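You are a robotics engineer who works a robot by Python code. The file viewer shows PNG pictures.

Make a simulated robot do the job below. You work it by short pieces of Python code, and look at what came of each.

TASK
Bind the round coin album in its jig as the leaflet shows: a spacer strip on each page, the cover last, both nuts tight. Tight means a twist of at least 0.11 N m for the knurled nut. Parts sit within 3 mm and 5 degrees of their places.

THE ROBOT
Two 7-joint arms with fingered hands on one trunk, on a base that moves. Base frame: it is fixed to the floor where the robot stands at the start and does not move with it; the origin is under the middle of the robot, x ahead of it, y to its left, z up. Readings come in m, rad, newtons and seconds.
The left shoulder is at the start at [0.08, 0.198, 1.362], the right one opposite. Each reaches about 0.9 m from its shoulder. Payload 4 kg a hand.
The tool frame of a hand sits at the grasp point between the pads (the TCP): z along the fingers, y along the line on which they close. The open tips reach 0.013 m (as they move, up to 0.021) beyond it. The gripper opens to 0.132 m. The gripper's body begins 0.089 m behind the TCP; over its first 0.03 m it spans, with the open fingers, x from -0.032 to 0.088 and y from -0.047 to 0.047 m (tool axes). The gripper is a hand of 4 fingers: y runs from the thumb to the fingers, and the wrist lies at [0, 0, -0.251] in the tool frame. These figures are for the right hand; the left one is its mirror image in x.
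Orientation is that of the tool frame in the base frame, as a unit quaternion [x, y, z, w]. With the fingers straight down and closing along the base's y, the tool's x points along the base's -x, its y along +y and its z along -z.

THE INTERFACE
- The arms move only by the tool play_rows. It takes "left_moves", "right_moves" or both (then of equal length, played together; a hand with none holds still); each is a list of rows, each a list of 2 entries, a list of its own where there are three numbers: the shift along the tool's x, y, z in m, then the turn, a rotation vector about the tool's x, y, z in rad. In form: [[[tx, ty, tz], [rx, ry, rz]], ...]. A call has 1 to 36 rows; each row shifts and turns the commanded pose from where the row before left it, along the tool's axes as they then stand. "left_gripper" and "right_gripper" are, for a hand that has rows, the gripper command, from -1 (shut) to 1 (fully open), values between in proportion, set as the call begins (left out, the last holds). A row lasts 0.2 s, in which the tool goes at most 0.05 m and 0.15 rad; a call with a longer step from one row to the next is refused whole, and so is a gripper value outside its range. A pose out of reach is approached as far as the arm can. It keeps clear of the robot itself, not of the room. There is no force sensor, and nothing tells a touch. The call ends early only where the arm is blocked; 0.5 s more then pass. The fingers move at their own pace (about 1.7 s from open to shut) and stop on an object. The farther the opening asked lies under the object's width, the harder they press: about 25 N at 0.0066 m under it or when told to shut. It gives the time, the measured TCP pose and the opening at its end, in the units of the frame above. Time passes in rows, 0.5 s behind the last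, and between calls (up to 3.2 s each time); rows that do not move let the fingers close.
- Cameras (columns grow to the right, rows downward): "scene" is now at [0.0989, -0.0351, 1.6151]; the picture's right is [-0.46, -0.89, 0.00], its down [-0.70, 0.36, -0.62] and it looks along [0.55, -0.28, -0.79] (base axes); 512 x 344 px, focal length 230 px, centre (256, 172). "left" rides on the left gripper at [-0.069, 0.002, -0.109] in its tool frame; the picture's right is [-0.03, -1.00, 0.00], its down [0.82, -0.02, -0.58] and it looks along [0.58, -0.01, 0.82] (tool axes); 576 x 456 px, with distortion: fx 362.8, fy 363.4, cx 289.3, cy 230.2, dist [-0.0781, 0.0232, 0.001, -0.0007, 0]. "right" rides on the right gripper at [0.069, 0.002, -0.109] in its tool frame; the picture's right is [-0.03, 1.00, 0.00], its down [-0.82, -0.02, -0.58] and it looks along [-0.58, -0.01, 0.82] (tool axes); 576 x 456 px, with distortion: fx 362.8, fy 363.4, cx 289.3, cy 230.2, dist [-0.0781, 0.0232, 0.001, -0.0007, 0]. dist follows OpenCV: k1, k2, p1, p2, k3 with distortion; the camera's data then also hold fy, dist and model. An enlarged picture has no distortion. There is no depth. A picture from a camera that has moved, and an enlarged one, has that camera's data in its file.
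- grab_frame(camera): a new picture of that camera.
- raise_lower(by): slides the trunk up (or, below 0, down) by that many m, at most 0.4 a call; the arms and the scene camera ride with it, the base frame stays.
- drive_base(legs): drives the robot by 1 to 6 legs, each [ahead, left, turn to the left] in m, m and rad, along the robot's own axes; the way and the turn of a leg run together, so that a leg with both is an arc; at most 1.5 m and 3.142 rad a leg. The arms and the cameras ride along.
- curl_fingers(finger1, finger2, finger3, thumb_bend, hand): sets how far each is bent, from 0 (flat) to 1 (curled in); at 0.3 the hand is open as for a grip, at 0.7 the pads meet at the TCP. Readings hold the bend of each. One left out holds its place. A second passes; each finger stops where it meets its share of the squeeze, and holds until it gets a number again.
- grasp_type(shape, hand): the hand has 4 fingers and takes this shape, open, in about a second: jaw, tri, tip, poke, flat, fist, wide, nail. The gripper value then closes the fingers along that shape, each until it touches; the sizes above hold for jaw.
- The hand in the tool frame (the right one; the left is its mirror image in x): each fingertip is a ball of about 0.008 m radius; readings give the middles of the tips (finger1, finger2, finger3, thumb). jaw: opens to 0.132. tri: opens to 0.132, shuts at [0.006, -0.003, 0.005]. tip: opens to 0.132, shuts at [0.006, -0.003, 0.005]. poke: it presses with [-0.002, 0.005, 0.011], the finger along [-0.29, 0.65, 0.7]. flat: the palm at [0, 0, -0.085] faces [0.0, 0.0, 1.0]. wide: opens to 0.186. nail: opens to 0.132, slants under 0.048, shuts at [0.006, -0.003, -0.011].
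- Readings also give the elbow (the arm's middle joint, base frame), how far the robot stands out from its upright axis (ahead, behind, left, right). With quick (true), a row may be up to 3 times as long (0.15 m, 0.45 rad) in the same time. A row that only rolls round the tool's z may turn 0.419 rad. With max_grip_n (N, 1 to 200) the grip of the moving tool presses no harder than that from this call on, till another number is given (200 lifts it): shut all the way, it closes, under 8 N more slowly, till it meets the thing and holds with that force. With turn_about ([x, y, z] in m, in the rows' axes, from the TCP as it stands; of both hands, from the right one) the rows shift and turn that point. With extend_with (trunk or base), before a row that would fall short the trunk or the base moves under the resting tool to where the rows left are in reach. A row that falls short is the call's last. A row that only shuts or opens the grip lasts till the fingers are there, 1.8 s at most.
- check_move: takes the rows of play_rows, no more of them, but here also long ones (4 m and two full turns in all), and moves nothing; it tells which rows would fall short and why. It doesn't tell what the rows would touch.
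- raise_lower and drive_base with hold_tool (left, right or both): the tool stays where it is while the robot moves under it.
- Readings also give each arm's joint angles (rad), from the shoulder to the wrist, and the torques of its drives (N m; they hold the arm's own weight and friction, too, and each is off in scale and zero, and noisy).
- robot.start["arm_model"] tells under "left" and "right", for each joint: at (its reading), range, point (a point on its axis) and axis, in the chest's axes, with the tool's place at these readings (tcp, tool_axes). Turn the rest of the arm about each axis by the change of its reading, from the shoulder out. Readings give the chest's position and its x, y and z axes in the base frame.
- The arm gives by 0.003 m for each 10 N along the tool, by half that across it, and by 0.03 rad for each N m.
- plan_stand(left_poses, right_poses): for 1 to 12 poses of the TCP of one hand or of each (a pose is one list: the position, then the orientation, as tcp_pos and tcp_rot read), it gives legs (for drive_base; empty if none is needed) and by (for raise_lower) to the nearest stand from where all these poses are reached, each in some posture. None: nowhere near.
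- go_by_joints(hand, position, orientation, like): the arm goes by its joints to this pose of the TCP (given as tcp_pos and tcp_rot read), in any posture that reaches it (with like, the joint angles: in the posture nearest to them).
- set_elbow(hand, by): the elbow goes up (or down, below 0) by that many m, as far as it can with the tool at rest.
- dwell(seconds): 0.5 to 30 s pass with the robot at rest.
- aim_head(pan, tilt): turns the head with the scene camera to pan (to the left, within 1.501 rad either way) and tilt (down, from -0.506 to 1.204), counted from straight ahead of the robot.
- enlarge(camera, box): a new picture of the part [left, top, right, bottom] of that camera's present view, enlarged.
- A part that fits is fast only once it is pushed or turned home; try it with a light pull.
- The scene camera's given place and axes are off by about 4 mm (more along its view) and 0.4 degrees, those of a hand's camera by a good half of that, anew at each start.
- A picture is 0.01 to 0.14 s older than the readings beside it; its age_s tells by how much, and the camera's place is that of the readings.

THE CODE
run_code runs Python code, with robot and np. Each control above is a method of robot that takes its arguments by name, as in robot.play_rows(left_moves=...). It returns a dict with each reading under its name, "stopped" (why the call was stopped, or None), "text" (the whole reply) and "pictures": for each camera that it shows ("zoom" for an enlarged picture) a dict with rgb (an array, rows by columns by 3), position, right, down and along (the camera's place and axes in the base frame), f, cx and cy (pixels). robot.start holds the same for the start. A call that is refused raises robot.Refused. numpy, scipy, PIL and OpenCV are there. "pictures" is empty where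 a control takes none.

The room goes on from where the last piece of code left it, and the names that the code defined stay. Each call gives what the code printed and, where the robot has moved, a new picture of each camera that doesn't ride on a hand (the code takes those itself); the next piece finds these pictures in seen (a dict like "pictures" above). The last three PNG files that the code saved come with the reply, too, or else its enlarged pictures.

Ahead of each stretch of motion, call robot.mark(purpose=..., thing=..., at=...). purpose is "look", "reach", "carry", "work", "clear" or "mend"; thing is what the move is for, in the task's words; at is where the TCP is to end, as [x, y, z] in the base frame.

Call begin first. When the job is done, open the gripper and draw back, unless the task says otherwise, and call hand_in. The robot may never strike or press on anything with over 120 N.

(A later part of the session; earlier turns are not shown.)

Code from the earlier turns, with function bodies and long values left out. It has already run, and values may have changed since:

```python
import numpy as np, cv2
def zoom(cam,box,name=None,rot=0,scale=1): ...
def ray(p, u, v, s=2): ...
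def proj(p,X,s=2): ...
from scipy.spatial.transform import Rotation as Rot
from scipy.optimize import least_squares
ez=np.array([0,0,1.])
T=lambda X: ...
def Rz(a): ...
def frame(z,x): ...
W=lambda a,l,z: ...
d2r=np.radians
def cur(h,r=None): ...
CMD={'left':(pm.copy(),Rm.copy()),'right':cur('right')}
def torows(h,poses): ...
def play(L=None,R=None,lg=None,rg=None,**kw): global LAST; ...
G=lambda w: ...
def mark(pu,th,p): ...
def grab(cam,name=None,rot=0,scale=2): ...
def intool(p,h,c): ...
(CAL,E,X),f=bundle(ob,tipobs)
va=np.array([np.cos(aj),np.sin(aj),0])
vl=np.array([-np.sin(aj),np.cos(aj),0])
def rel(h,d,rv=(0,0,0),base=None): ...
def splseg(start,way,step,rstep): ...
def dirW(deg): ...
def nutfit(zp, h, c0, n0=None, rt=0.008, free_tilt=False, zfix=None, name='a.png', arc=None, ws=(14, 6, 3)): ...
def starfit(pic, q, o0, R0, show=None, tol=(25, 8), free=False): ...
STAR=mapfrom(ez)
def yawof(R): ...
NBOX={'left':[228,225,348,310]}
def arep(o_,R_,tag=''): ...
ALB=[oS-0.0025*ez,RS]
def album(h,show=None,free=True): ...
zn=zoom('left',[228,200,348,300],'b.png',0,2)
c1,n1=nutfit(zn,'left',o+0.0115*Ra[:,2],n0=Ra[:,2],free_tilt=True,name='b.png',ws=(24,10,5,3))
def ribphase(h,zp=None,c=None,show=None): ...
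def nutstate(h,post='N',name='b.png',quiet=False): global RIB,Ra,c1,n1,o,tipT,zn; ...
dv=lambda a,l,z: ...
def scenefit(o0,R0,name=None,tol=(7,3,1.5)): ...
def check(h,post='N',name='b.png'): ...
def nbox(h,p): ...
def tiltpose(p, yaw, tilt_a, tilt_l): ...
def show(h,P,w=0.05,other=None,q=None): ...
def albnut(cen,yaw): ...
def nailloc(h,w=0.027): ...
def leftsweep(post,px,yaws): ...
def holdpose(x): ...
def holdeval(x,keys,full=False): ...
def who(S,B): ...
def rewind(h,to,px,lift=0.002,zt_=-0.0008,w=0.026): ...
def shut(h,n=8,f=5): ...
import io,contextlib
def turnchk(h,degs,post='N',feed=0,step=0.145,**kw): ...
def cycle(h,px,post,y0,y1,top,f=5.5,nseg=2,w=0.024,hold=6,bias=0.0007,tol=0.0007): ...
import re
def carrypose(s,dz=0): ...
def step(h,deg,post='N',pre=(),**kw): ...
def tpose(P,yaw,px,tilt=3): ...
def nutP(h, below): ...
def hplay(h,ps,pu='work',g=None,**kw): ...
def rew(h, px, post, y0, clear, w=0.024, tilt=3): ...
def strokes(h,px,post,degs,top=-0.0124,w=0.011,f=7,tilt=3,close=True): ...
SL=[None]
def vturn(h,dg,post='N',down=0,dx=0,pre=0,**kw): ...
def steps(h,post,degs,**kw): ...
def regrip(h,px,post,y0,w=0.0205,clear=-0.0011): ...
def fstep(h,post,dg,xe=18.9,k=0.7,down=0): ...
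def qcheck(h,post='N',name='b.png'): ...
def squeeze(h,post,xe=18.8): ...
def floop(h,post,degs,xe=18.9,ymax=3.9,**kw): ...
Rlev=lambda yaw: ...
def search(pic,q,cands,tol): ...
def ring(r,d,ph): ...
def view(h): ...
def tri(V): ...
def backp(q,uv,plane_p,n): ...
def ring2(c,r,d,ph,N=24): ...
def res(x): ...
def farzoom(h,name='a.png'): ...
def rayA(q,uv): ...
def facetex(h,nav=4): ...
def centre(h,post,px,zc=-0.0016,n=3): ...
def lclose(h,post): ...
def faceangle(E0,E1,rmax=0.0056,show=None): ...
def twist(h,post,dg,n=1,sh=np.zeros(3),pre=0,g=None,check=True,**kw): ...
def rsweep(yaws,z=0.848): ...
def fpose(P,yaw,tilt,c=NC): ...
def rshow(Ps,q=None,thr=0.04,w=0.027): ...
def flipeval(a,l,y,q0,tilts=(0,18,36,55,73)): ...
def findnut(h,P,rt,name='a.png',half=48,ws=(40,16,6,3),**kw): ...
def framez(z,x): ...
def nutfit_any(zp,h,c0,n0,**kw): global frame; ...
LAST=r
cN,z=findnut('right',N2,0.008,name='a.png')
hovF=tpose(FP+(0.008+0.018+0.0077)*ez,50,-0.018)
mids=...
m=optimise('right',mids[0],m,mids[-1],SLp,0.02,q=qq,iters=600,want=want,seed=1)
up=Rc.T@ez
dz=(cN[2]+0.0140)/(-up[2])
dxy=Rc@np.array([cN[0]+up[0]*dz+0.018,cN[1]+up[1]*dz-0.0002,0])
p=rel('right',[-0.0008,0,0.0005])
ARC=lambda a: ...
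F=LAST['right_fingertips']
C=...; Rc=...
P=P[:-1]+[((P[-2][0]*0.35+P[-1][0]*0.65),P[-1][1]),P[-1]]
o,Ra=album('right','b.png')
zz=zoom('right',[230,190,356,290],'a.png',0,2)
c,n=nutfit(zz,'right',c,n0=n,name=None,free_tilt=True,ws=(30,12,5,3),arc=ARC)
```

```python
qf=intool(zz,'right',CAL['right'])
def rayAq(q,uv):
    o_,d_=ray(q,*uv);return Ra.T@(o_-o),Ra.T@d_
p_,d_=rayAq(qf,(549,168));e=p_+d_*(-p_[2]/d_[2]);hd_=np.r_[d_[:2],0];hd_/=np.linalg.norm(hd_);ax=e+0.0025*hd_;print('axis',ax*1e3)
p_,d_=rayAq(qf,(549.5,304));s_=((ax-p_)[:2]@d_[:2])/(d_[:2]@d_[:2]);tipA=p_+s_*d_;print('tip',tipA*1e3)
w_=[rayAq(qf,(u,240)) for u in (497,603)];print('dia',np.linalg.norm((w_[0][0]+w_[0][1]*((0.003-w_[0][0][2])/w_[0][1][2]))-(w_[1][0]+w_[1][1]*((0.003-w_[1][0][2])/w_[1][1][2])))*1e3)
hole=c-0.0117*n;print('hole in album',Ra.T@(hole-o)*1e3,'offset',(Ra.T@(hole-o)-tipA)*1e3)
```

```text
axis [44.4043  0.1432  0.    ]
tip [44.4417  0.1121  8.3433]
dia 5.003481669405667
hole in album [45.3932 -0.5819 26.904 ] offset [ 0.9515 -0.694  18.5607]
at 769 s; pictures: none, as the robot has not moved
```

```python
FPA=np.array([0.04442,0.00013,0.0083])
def holeoff(name='a.png'):
    global o,Ra,c,n,zz
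    o,Ra=album('right');zz=zoom('right',NBOX['right'],name,0,2);c,n=nutfit(zz,'right',c,n0=n,name=None,free_tilt=True,ws=(30,12,5,3),arc=ARC)
    e=Ra.T@(c-0.0117*n-o)-FPA;print('hole - tip mm',np.round(e*1e3,2),'tilt',np.round(np.degrees((Ra.T@n)[:2]),1),LAST['right_joint torques']);return e
e=Ra.T@(hole-o)-FPA;C,Rc=CMD['right'];d=-Rc@Ra@(e-np.array([0,0,0.0012]));dl=d.copy();dl[2]=0
hplay('right',[(C+dl+0.5*d[2]*ez,Rc),(C+dl+0.88*d[2]*ez,Rc),(C+d,Rc)],'carry');e=holeoff()
```

```text
stars 13 rms 0.8 corr mm [ 1.4 -0.2  0.1] deg [-0.19 -0.08  0.05]
 near post base [-0.0212  0.0419  0.846 ] centre [-0.0005  0.0012  0.8464] yaw -1.83 n (a,l) deg [-0.18  0.52]
top [-17.47  -0.05 -14.75] r 8.0 tilt deg [ 0.3 -0.2] inl 0.89
hole - tip mm [0.32 0.5  1.95] tilt [0.9 0.7] [0.06, 9.42, 14.83, 9.01, 0.03, -0.07, -0.01]
at 770 s; pictures: scene, a.png
```

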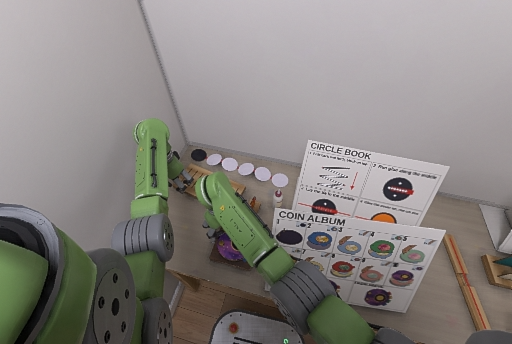

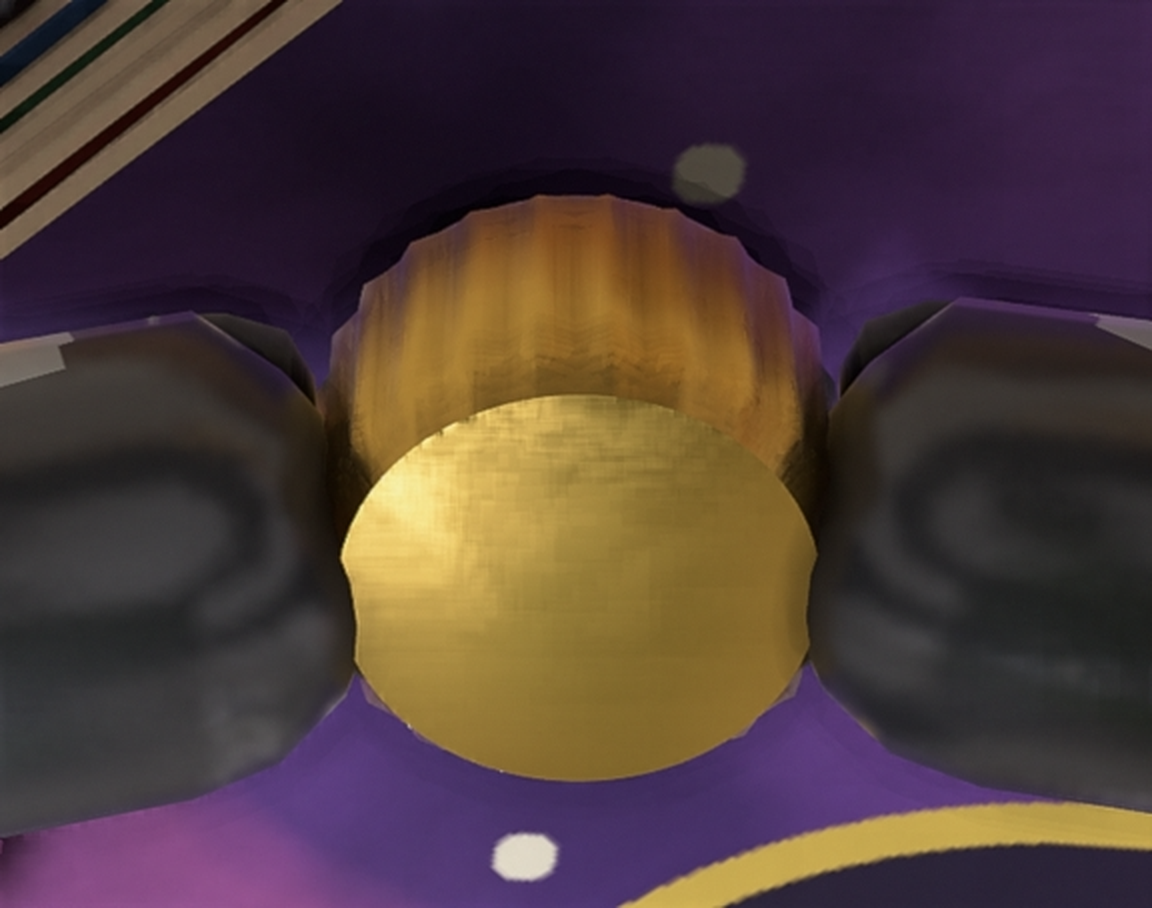

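```python
C,Rc=CMD['right'];dl=-Rc@Ra@np.r_[0.7*e[:2],0]
hplay('right',[(C+dl-0.002*ez,Rc),(C+dl-0.0035*ez,Rc),(C+dl-0.005*ez,Rc)],'carry');e=holeoff()
```

```text
stars 12 rms 0.73 corr mm [ 0.5  0.4 -1.1] deg [-0.08  0.04 -0.14]
 near post base [-0.0206  0.042   0.847 ] centre [-0.      0.0013  0.8475] yaw -1.97 n (a,l) deg [-0.14  0.61]
top [-17.44  -0.03 -14.79] r 8.0 tilt deg [-0.  -0.5] inl 0.84
hole - tip mm [-1.25  0.13 -3.77] tilt [1.1 1. ] [-0.3, 9.61, 13.83, 8.53, 0.13, -0.04, -0.01]
at 771 s; pictures: scene, a.png
```

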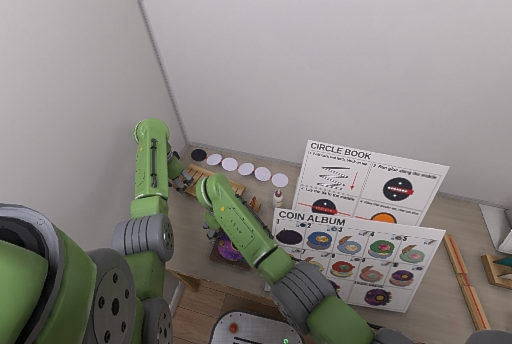

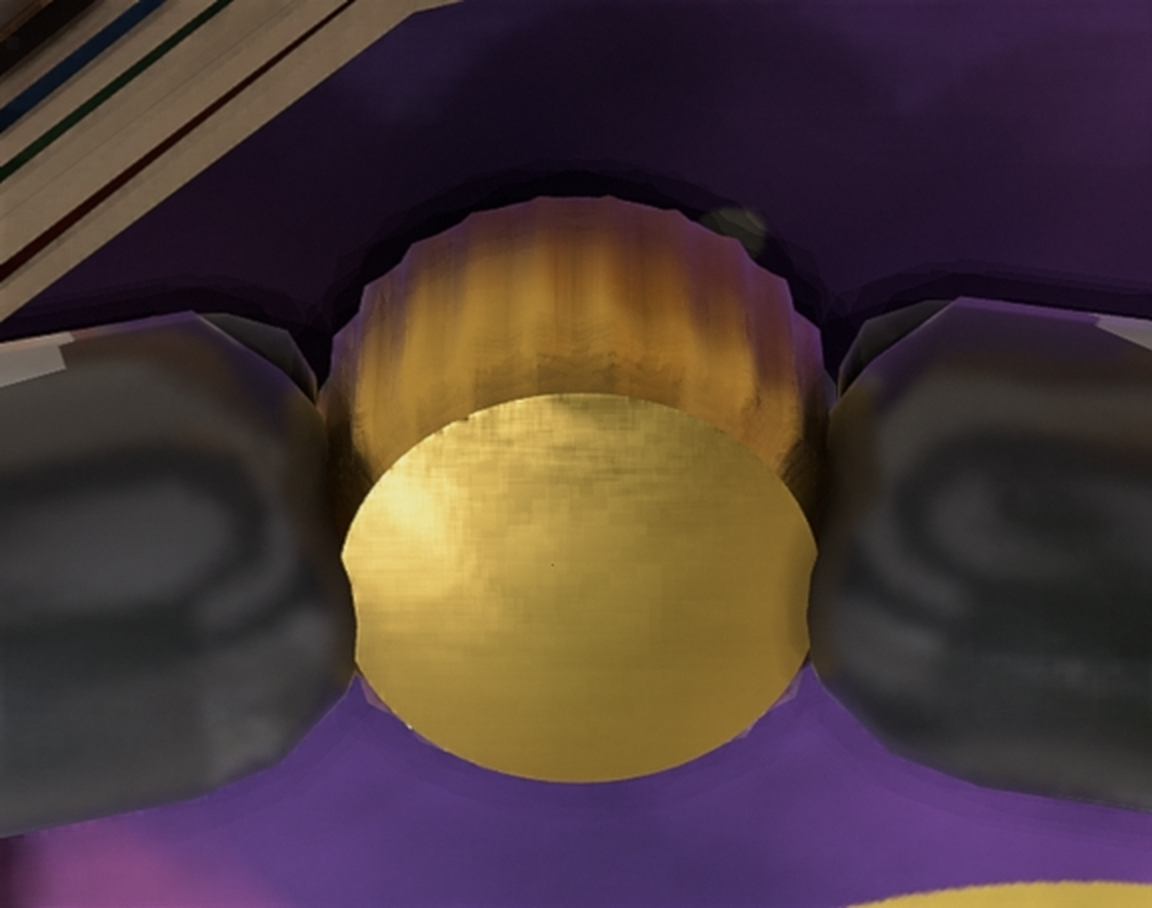

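```python
def album2(h,show=None):
    pic=grab(h);q=intool(pic,h,CAL[h]);t,R=cur(h)
    with contextlib.redirect_stdout(io.StringIO()):o_,R_,(ok,U)=starfit(pic,q,R.T@(ALB[0]-t),R.T@ALB[1],show,tol=(14,6,3),free=True)
    idx=np.nonzero(ok)[0];F=lambda x:(o_+x[:3],R_@Rot.from_rotvec(x[3:]).as_matrix());n0=R.T@ez
    def res(x,idx,U):
        a,b=F(x);return np.r_[(proj(q,a+STAR[idx]@b.T,1)*0+proj(q,a+STAR[idx]@b.T)-U).ravel()/0.35,np.cross(b[:,2],n0)/0.01]
    for it in range(3):
        f=least_squares(res,np.zeros(6),args=(idx,U),loss='cauchy',x_scale=[.001]*3+[.01]*3);e=np.linalg.norm(f.fun[:-3].reshape(-1,2),axis=1)*0.35;k=e<1.0
        if k.all() or k.sum()<5:break
        idx,U=idx[k],U[k]
    a,b=F(f.x);ALB[:]=[t+R@a,R@b];return a,b,len(idx),float(np.sqrt((e**2).mean()))
o,Ra,ns,rms=album2('right','b.png');print(ns,rms,(Ra.T@(c-0.0117*n-o)-FPA)*1e3);arep(*ALB)
```

```text
10 0.2635866265203583 [-0.6923  0.2479 -3.494 ]
 near post base [-0.0212  0.0417  0.8466] centre [-0.0004  0.0011  0.8472] yaw -1.71 n (a,l) deg [-0.31  0.7 ]
at 771 s; pictures: b.png
```

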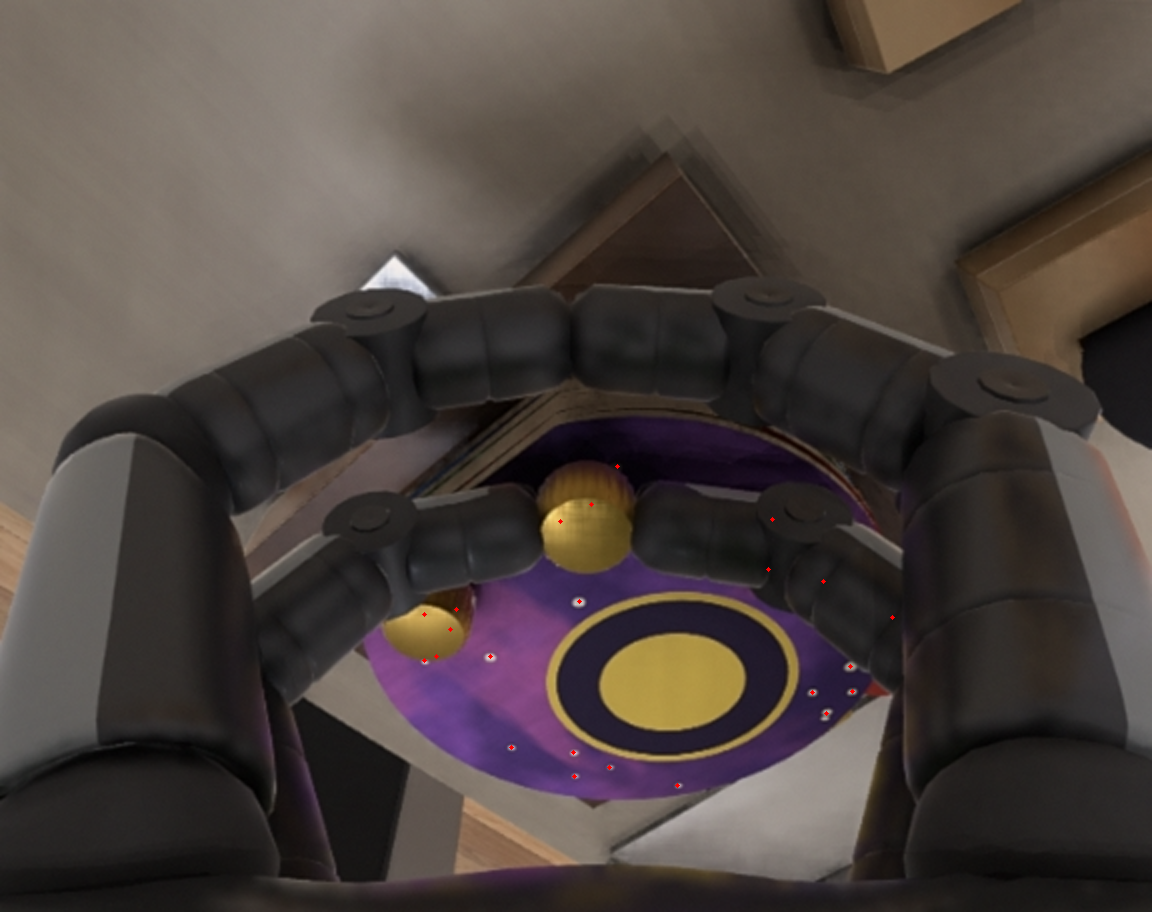

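```python
HR=[0.0165]
def rcheck(name='a.png',h='right'):
    global o,Ra,c,n,zz,zn,c1,RIB,tipT
    o,Ra,ns,rms=album2(h);ax0=o+Ra@np.r_[FPA[:2],0];zn=zz=zoom(h,NBOX[h],name,0,2);best=None
    for g in (ax0+HR[0]*Ra[:,2],c):
        buf=io.StringIO()
        with contextlib.redirect_stdout(buf):cc,nn=nutfit(zz,h,g,n0=Ra[:,2],name=None,ws=(26,11,5,3),arc=ARC)
        inl=float(re.findall(r'inl ([\d.]+)',buf.getvalue())[0])
        if best is None or inl>best[0]:best=(inl,cc,nn)
        if inl>0.8:break
    inl,c,n=best;c1=c;tipT=ax0;u=Ra.T@(c-ax0);RIB=ribphase(h);F=LAST[h+'_fingertips'];nw=ALB[1][:,2]
    if inl>0.7:HR[0]=u[2]
    s=dict(yaw=round(yawof(cur(h)[1]),1),ay=round(yawof(ALB[1]),2),at=T(ALB[0]),tilt=np.round(np.degrees([nw@va,nw@vl]),2),top=np.round(c*1e3,2),post=np.round(ax0*1e3,2),u=np.round(u*1e3,2),rt=RIB[0],ra=round((RIB[0]-np.degrees(np.arctan2(Ra[1,0],Ra[0,0])))%15,1),tq=LAST[h+'_joint torques'][2:],ns=ns,rms=round(rms,2),inl=inl)
    s['ok']=bool(ns>=5 and inl>0.6 and F[1][1]-F[2][1]>0.024);print(' '.join(f'{k} {v}' for k,v in s.items()));SL[0]=s;return s
def rturn(dg,down=0,sh=np.zeros(3),pre=0,g=None,rate=0.14,check=True,pitch=0.0008,**kw):
    s0=SL[0];C,Rc=CMD['right'];cc=C+Rc@(c-0.004*n);N=max(1,int(np.ceil(abs(d2r(dg))/rate)));s_=sh-down*ez
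    ps=[(C+s_,Rc)]*pre+[(cc+Rz(-d2r(dg)*k/N)@(C-cc)+s_-pitch*dg/360*k/N*ez,Rz(-d2r(dg)*k/N)@Rc) for k in range(1,N+1)]
    hplay('right',ps,'work',g,quick=bool(rate>0.148),**kw)
    if check:
        s=rcheck();print('   slip (mod 15)',round((s0['rt']-s['rt']+5)%15-5,1),'adv (mod 15)',round((s['ra']-s0['ra']+2.5)%15-2.5,1),'of',dg,'t',LAST['time']);return s
s=rcheck()
s=rturn(50,down=0.0012,sh=dv(0.0004,0,0),pre=1)
```

```text
yaw 50.0 ay -1.7 at [-0.0212  0.0417  0.8466] tilt [-0.32  0.7 ] top [-16.69  -0.03 -15.71] post [-18.36   0.74   1.67] u [ 0.03  0.96 17.45] rt 8.7 ra 2.0 tq [13.83, 8.53, 0.13, -0.04, -0.01] ns 10 rms 0.23 inl 0.74 ok True
yaw 0.0 ay -2.58 at [-0.0205  0.042   0.8483] tilt [0.06 0.53] top [-16.81  -0.   -14.26] post [-16.74  -0.24  -0.33] u [-0.72 -0.4  13.91] rt 1.0 ra 13.4 tq [14.0, 8.42, 0.01, 0.19, -0.07] ns 6 rms 0.18 inl 0.98 ok True
   slip (mod 15) 7.7 adv (mod 15) 11.4 of 50 t 773.1
at 773 s; pictures: scene, a.png
```

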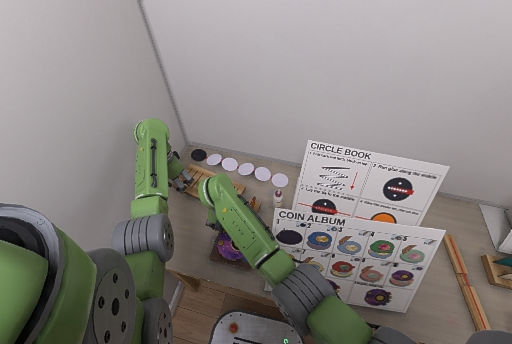

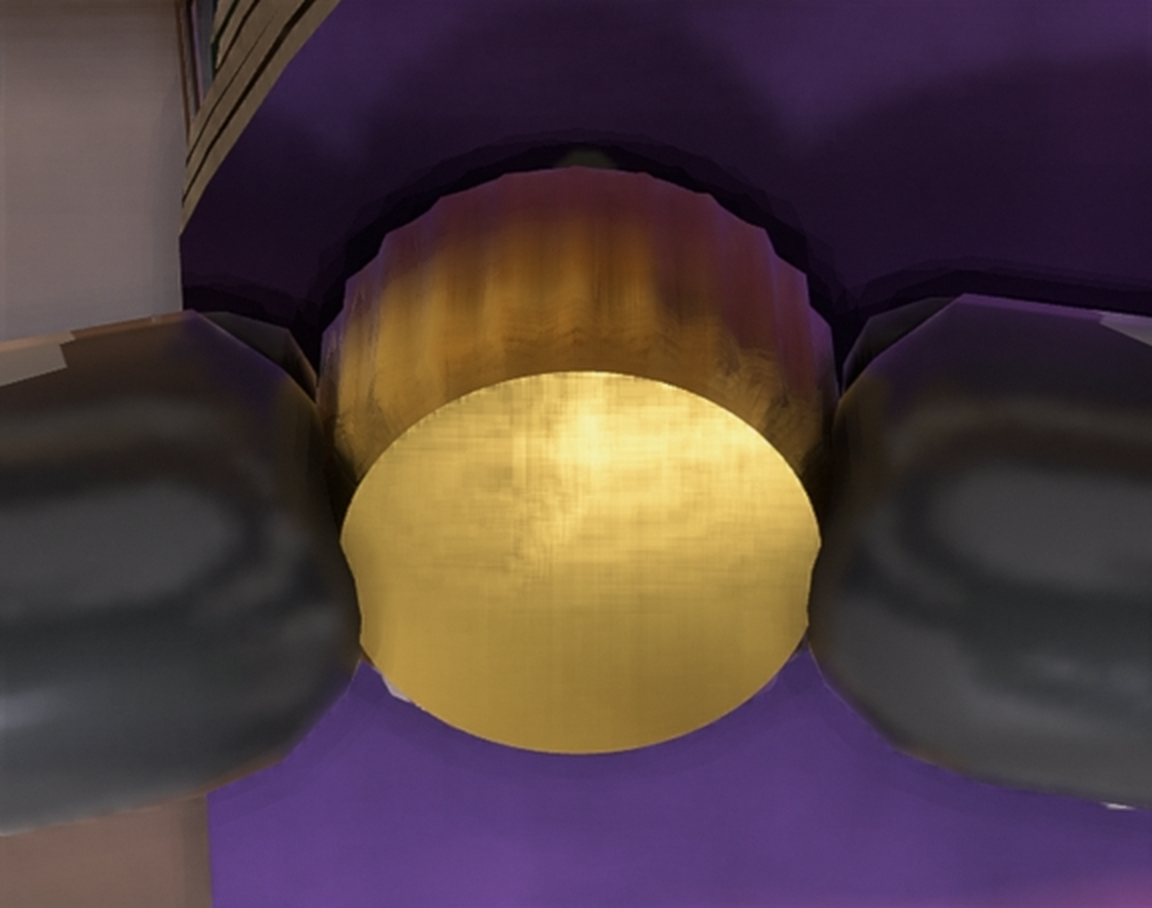

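```python
Rc=CMD['right'][1];s=rturn(52,down=0.0005,sh=0.0007*Rc[:,0],pre=0);grab('right','b.png')
```

```text
yaw -52.1 ay -3.86 at [-0.0203  0.0425  0.8477] tilt [-0.4   0.73] top [-16.3    0.41 -14.71] post [-17.14   0.51  -0.35] u [ 0.22 -0.17 14.39] rt 14.1 ra 2.4 tq [13.73, 9.27, -0.07, -0.02, -0.01] ns 6 rms 0.21 inl 0.96 ok True
   slip (mod 15) 1.9 adv (mod 15) 4.0 of 52 t 774.9
at 775 s; pictures: scene, a.png, b.png
```

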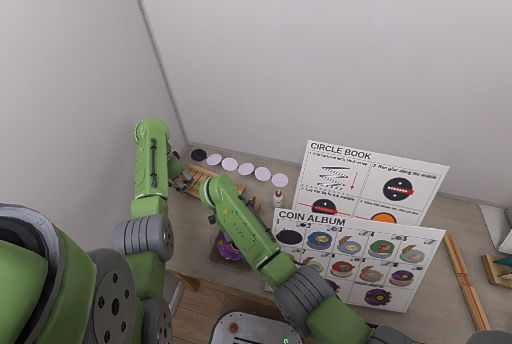

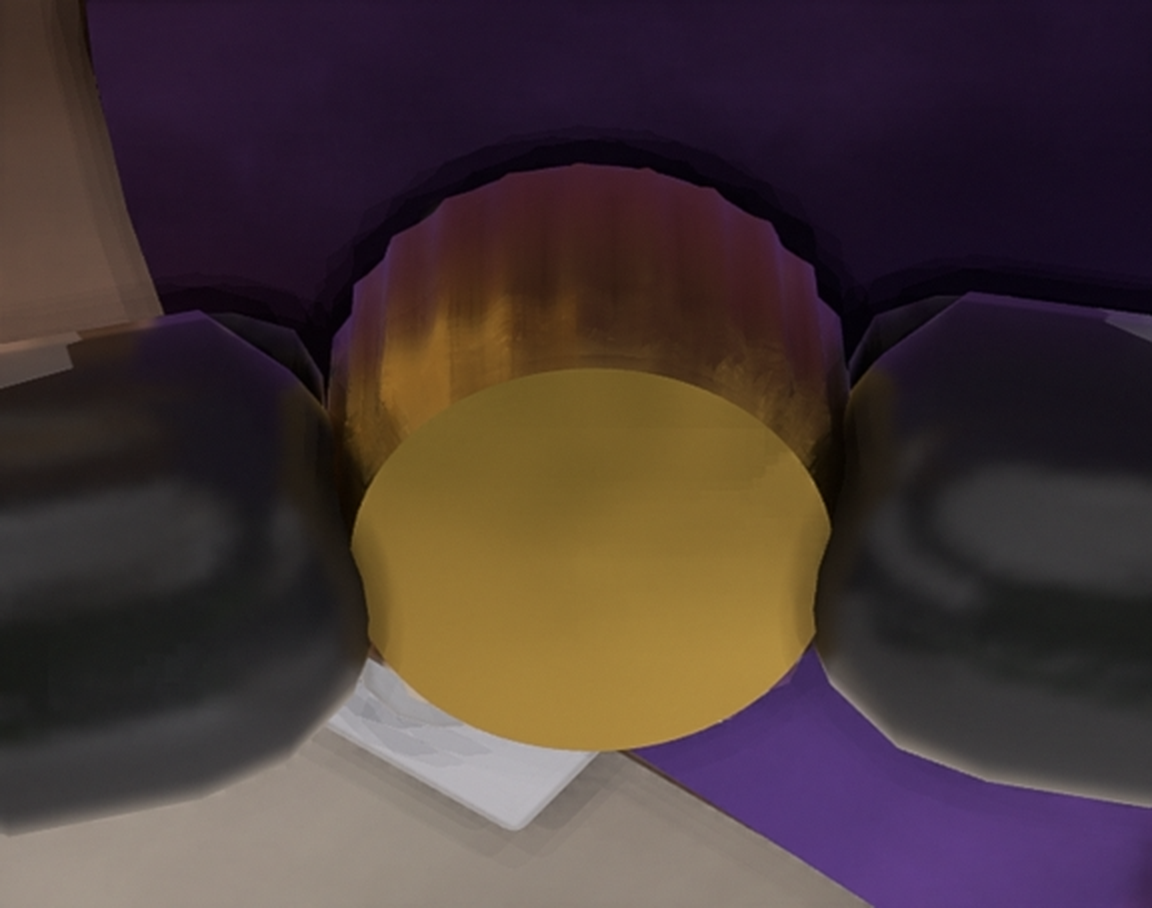

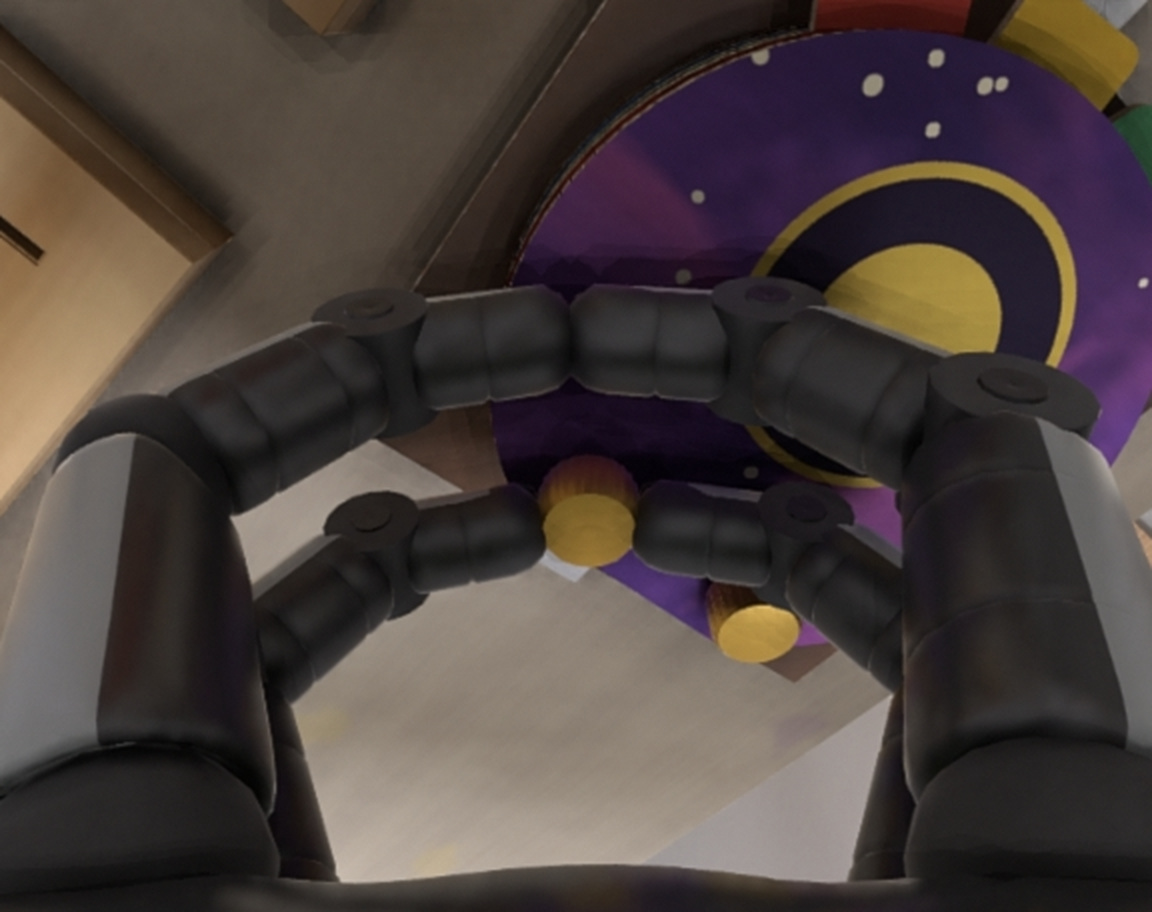

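```python
PX=-0.01785
def rtarget():return np.array([PX,0.0001,-min(0.0142,HR[0]+0.0009)])
def rrew(y0,w=0.0225,check=True):
    C,Rc=CMD['right'];y=yawof(Rc);Ptop=C+Rc@c;N=max(1,int(np.ceil(abs(d2r(y0-y))/0.28)));tg=rtarget();ps=[CMD['right']]
    for k in range(N+1):
        R=frame(-ez,dirW(y+(y0-y)*k/N))@Rot.from_rotvec([0,d2r(3),0]).as_matrix();ps.append((Ptop+0.0006*ez*(k<N)-R@tg,R))
    hplay('right',ps,'work',G(w),max_grip_n=200,quick=True)
    if check:return rcheck()
s=rrew(54)
```

```text
yaw 54.2 ay -3.41 at [-0.0197  0.0424  0.8456] tilt [-0.24  0.5 ] top [-18.43   0.28 -14.32] post [-18.55   0.37  -0.47] u [-0.31 -0.49 13.84] rt 14.9 ra 2.3 tq [14.29, 9.0, 0.07, 0.01, -0.03] ns 12 rms 0.2 inl 0.84 ok True
at 778 s; pictures: scene, a.png
```

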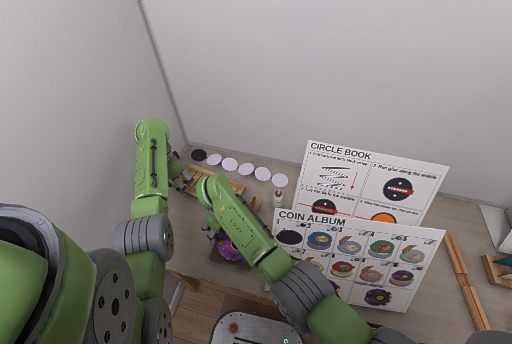

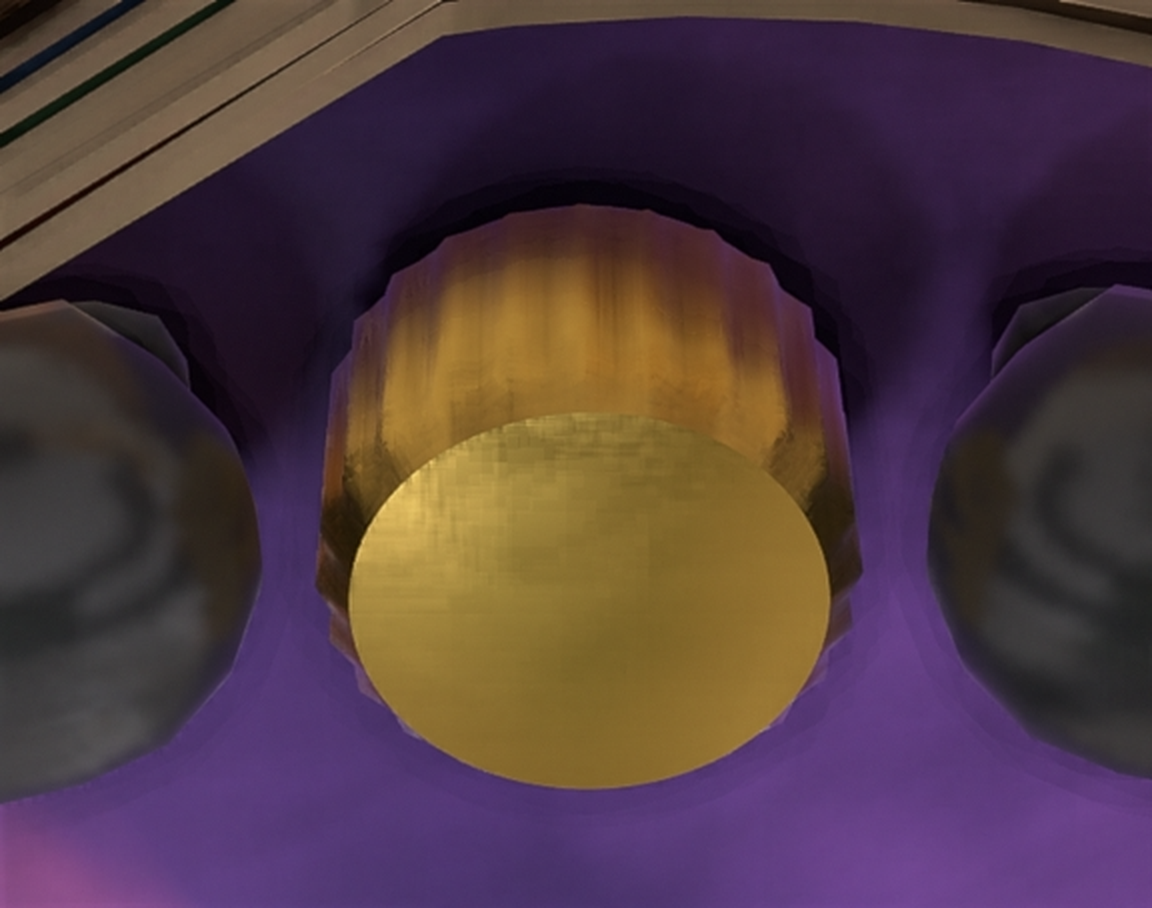

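```python
hplay('right',[CMD['right']]*5,'reach',-1,max_grip_n=5.5);s=rcheck('b.png')
if s['ok'] and abs(s['top'][0]+18)<1.1:
    s=rturn(54,down=0.0004)
    if s['ok'] and abs(s['top'][0]+18)<1.6:s=rturn(52)
```

```text
yaw 53.7 ay -3.81 at [-0.0201  0.0427  0.8479] tilt [-0.17  0.47] top [-18.43  -0.3  -14.38] post [-18.46  -0.23  -0.66] u [-0.33 -0.59 13.7 ] rt 0.1 ra 2.6 tq [14.77, 8.98, -0.01, 0.02, -0.06] ns 11 rms 0.23 inl 0.97 ok True
yaw -0.0 ay -4.98 at [-0.019   0.0421  0.8466] tilt [-0.24  0.36] top [-18.36  -0.36 -14.69] post [-18.48  -0.45  -0.85] u [-0.56 -0.24 13.83] rt 10.3 ra 5.3 tq [14.25, 9.39, 0.04, 0.14, -0.03] ns 8 rms 0.16 inl 0.98 ok True
   slip (mod 15) 4.8 adv (mod 15) 2.7 of 54 t 785.5
yaw -52.2 ay -5.1 at [-0.021   0.0423  0.8465] tilt [-0.48  1.12] top [-17.86  -0.45 -15.3 ] post [-19.03  -0.53  -0.25] u [ 0.4  -0.6  15.08] rt 8.8 ra 10.9 tq [12.81, 8.03, -0.37, 0.28, -0.07] ns 7 rms 0.3 inl 0.97 ok True
   slip (mod 15) 1.5 adv (mod 15) 5.6 of 52 t 787.2
at 787 s; pictures: scene, b.png, a.png
```

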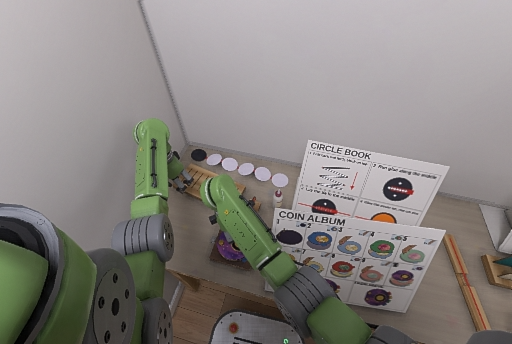

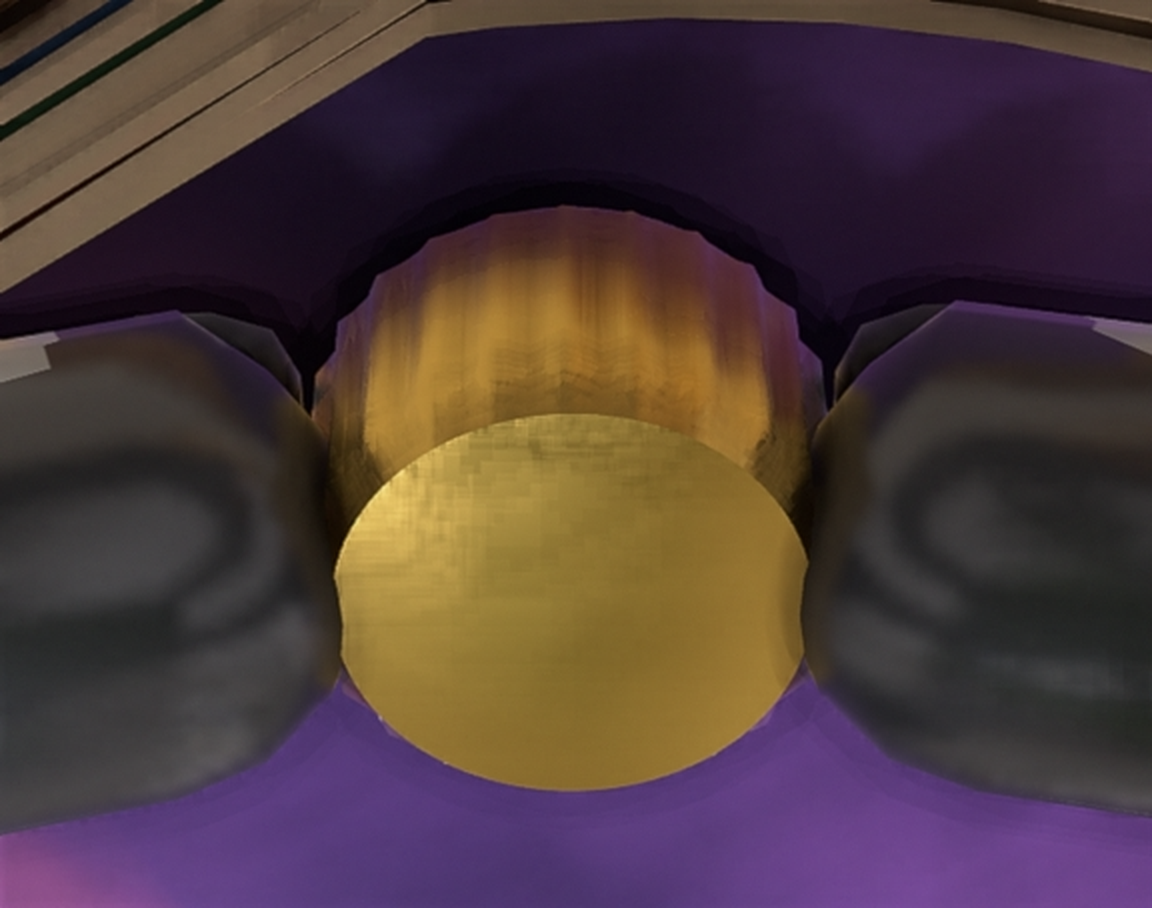

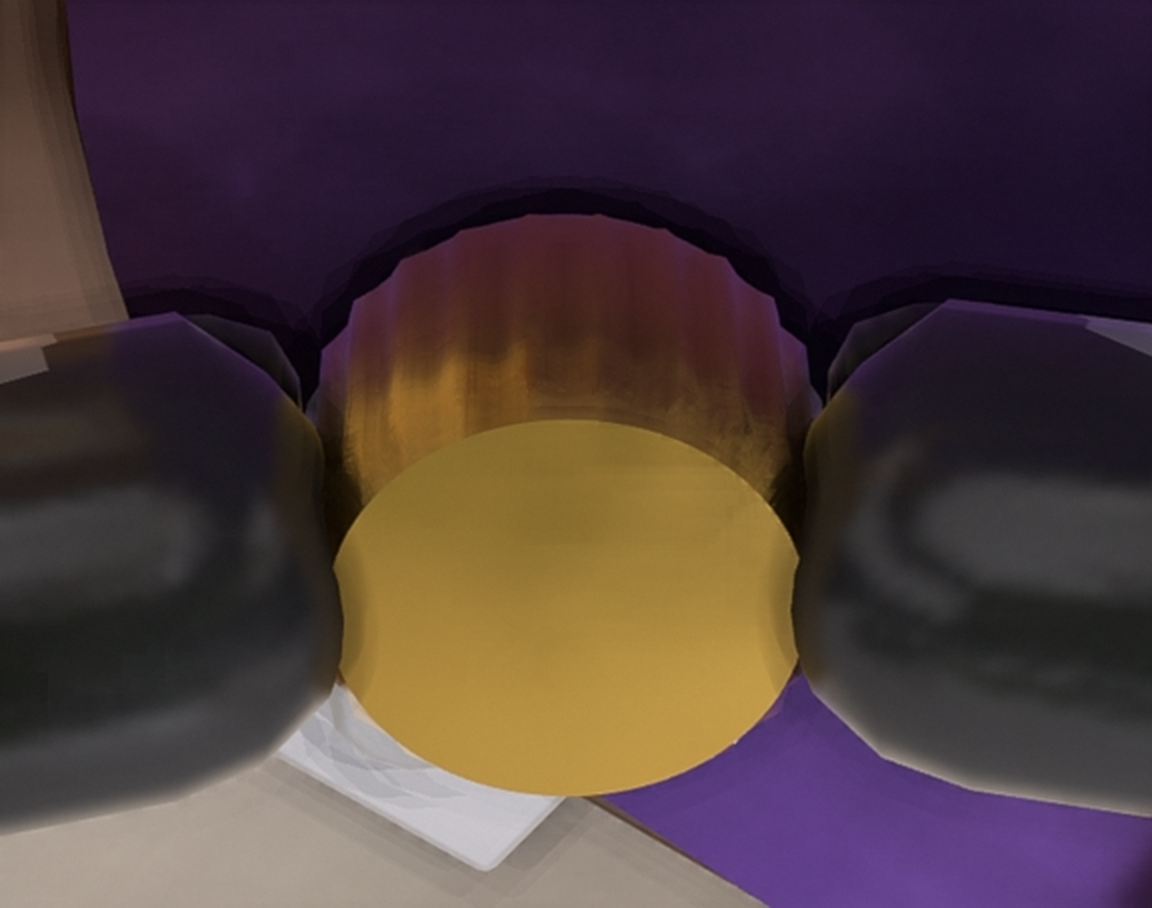

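```python
LOG=[13.84]
def rcycle(F=5.5,degs=(54,52),g=-1,hold=4,xo=-0.0002):
    s=SL[0];e=c-rtarget();e[0]-=xo;e=np.where(np.abs(e)>0.0004,0.85*e,0)
    if np.abs(e).max()>0.0016:
        hplay('right',[rel('right',list(e))],'reach');s=rcheck();e=c-rtarget();e[0]-=xo;e=np.where(np.abs(e)>0.0004,0.85*e,0)
    p=rel('right',list(e));hplay('right',[p]*hold,'reach',g,max_grip_n=F);s=rcheck()
    good=lambda s,tol:s['ok'] and abs(s['top'][0]+18)<tol and abs(s['ay'])<5.8 and abs(s['tilt'][0])<1.2 and abs(s['tilt'][1]-0.5)<1.3
    if not good(s,1.2):print('BAD GRIP');return False
    for i,dg in enumerate(degs):
        s=rturn(dg,down=0.0003*(i==0),sh=np.clip(0.4*(c[0]-PX),-0.0006,0.0006)*CMD['right'][1][:,0]*(i>0))
        if not good(s,1.8):print('CHANGE');return False
    return True
s=rrew(54);LOG.append(s['u'][2])
if rcycle(degs=(54,47,6)):s=rrew(54);LOG.append(s['u'][2])
print(LOG)
```

```text
yaw 54.3 ay -4.31 at [-0.0194  0.0419  0.8474] tilt [-0.18  0.38] top [-17.53  -0.37 -13.59] post [-17.66  -0.28  -0.11] u [-0.31 -0.52 13.46] rt 10.3 ra 11.7 tq [14.25, 9.04, 0.08, -0.03, 0.0] ns 12 rms 0.2 inl 0.82 ok True
yaw 53.9 ay -4.55 at [-0.0203  0.0421  0.8467] tilt [-0.2   0.48] top [-17.99  -0.04 -15.01] post [-18.29   0.03  -1.4 ] u [-0.18 -0.44 13.61] rt 10.4 ra 11.9 tq [14.49, 9.33, -0.05, -0.05, -0.06] ns 12 rms 0.25 inl 0.87 ok True
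yaw -0.0 ay -4.73 at [-0.019   0.0416  0.847 ] tilt [-0.14  0.25] top [-17.44   0.16 -14.94] post [-17.33   0.09  -1.58] u [-0.7  -0.26 13.34] rt 2.9 ra 13.2 tq [14.0, 8.62, -0.16, -0.01, -0.01] ns 8 rms 0.27 inl 0.97 ok True
   slip (mod 15) 7.5 adv (mod 15) 1.3 of 54 t 797.6
yaw -47.2 ay -4.28 at [-0.0189  0.0415  0.8473] tilt [-0.36  0.67] top [-17.7   -0.07 -15.32] post [-18.53   0.02  -1.15] u [ 0.24 -0.23 14.2 ] rt 14.7 ra 12.6 tq [13.73, 8.52, -0.48, 0.05, -0.02] ns 6 rms 0.17 inl 0.93 ok True
   slip (mod 15) 3.2 adv (mod 15) -0.6 of 47 t 799.3
yaw -52.9 ay -4.33 at [-0.019   0.0419  0.8459] tilt [-0.55  0.94] top [-17.64  -0.16 -15.89] post [-18.68  -0.07  -1.35] u [ 0.41 -0.39 14.57] rt 14.1 ra 2.7 tq [13.11, 8.55, -0.21, 0.26, -0.03] ns 6 rms 0.22 inl 0.94 ok True
   slip (mod 15) 0.6 adv (mod 15) 5.1 of 6 t 800.0
yaw 54.3 ay -4.29 at [-0.0194  0.0424  0.8477] tilt [-0.12  0.19] top [-17.48   0.3  -13.69] post [-17.67   0.4   -0.34] u [-0.27 -0.42 13.35] rt 1.2 ra 2.6 tq [13.57, 8.76, 0.06, -0.03, -0.01] ns 12 rms 0.19 inl 0.86 ok True
[13.84, np.float64(13.46), np.float64(13.35)]
at 803 s; pictures: scene, a.png
```

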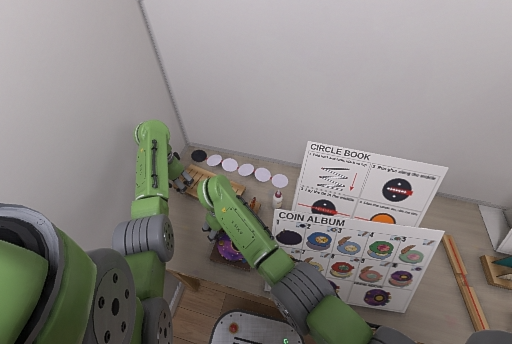

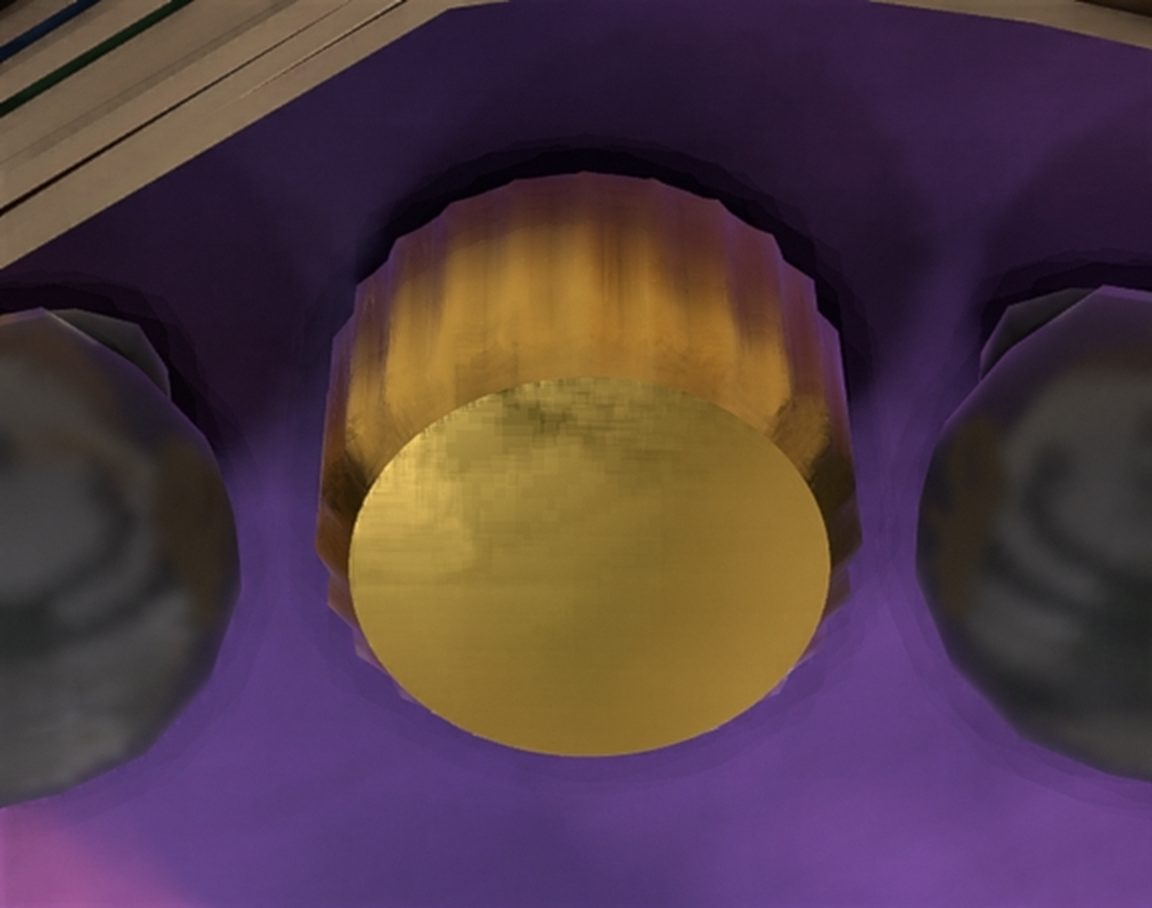

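```python
def good(s,tol):return s['ok'] and abs(s['top'][0]+18)<tol and abs(s['ay'])<5.8 and abs(s['tilt'][0])<1.3 and abs(s['tilt'][1]-0.5)<1.3
def rcycle2(F=5.5,dg=108,g=-1,hold=5,xo=-0.0002,y0=54):
    e=c-rtarget();e[0]-=xo;e=np.where(np.abs(e)>0.0004,0.85*e,0)
    if np.abs(e).max()>0.0013:
        hplay('right',[rel('right',list(e))],'reach');rcheck();e=c-rtarget();e[0]-=xo;e=np.where(np.abs(e)>0.0004,0.85*e,0)
    C,Rc=CMD['right'];cc=C+Rc@(c-0.004*n);p=rel('right',list(e));N=int(np.ceil(d2r(dg)/0.146))
    ps=[p]*hold+[(cc+Rz(-d2r(dg)*k/N)@(p[0]-cc)-(0.0002+0.0008*dg/360*k/N)*ez,Rz(-d2r(dg)*k/N)@Rc) for k in range(1,N+1)]
    s0=SL[0];hplay('right',ps,'work',g,max_grip_n=F);s=rcheck();print('   slip',round((s0['rt']-s['rt']+3)%15-3,1),'adv mod 15',round((s['ra']-s0['ra']+2.5)%15-2.5,1),'t',LAST['time'])
    if not good(s,2.0):print('CHANGE');return False
    s=rrew(y0);LOG.append(float(s['u'][2]));return s['inl']>0.6 and s['ns']>=6
for i in range(3):
    if not rcycle2():break
print(LOG)
```

```text
yaw -54.1 ay -3.39 at [-0.0208  0.0405  0.8464] tilt [-0.37  0.81] top [-19.02   0.94 -14.79] post [-20.03   1.04  -0.53] u [ 0.39 -0.33 14.29] rt 8.1 ra 13.8 tq [13.62, 8.98, -0.2, -0.03, -0.03] ns 6 rms 0.13 inl 0.97 ok True
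   slip 8.1 adv mod 15 11.2 t 812.0
yaw 54.1 ay -3.54 at [-0.0202  0.0421  0.8473] tilt [-0.24  0.38] top [-18.76   0.5  -12.22] post [-18.92   0.65   0.86] u [-0.33 -0.46 13.07] rt 11.4 ra 13.8 tq [13.87, 8.54, 0.04, -0.03, -0.04] ns 12 rms 0.17 inl 0.91 ok True
yaw 53.9 ay -3.72 at [-0.0199  0.0415  0.8475] tilt [-0.29  0.36] top [-17.19   0.11 -14.08] post [-17.3    0.25  -1.01] u [-0.31 -0.52 13.05] rt 11.7 ra 14.0 tq [13.67, 8.29, 0.06, -0.06, -0.02] ns 12 rms 0.22 inl 0.76 ok True
yaw -54.3 ay -4.56 at [-0.0202  0.0413  0.8481] tilt [0.02 0.46] top [-17.56   0.47 -14.91] post [-17.9    0.4   -2.32] u [-0.25  0.13 12.59] rt 3.5 ra 8.3 tq [13.23, 8.42, -0.14, 0.18, 0.04] ns 5 rms 0.23 inl 0.96 ok True
   slip 8.2 adv mod 15 9.3 t 820.5
yaw 54.2 ay -4.32 at [-0.0203  0.0412  0.8467] tilt [-0.02  0.4 ] top [-17.17   0.62 -14.04] post [-17.32   0.74  -1.23] u [-0.31 -0.5  12.8 ] rt 6.9 ra 8.4 tq [13.14, 8.22, 0.07, 0.12, -0.04] ns 12 rms 0.2 inl 0.78 ok True
yaw -54.2 ay -4.21 at [-0.0215  0.0414  0.8463] tilt [-0.35  1.03] top [-16.84  -0.2  -14.71] post [-17.83   0.01  -0.68] u [ 0.44 -0.39 14.06] rt 3.3 ra 8.3 tq [13.45, 8.0, -0.15, 0.12, -0.09] ns 6 rms 0.2 inl 0.9 ok True
   slip 3.6 adv mod 15 -0.1 t 828.7
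yaw 54.1 ay -4.51 at [-0.019   0.0412  0.8462] tilt [-0.14  0.52] top [-18.31  -0.85 -11.72] post [-18.4   -0.67   0.82] u [-0.35 -0.49 12.53] rt 6.8 ra 8.2 tq [13.99, 9.15, 0.03, 0.01, -0.01] ns 12 rms 0.21 inl 0.82 ok True
[13.84, np.float64(13.46), np.float64(13.35), 13.07, 12.8, 12.53]
at 832 s; pictures: scene, a.png
```

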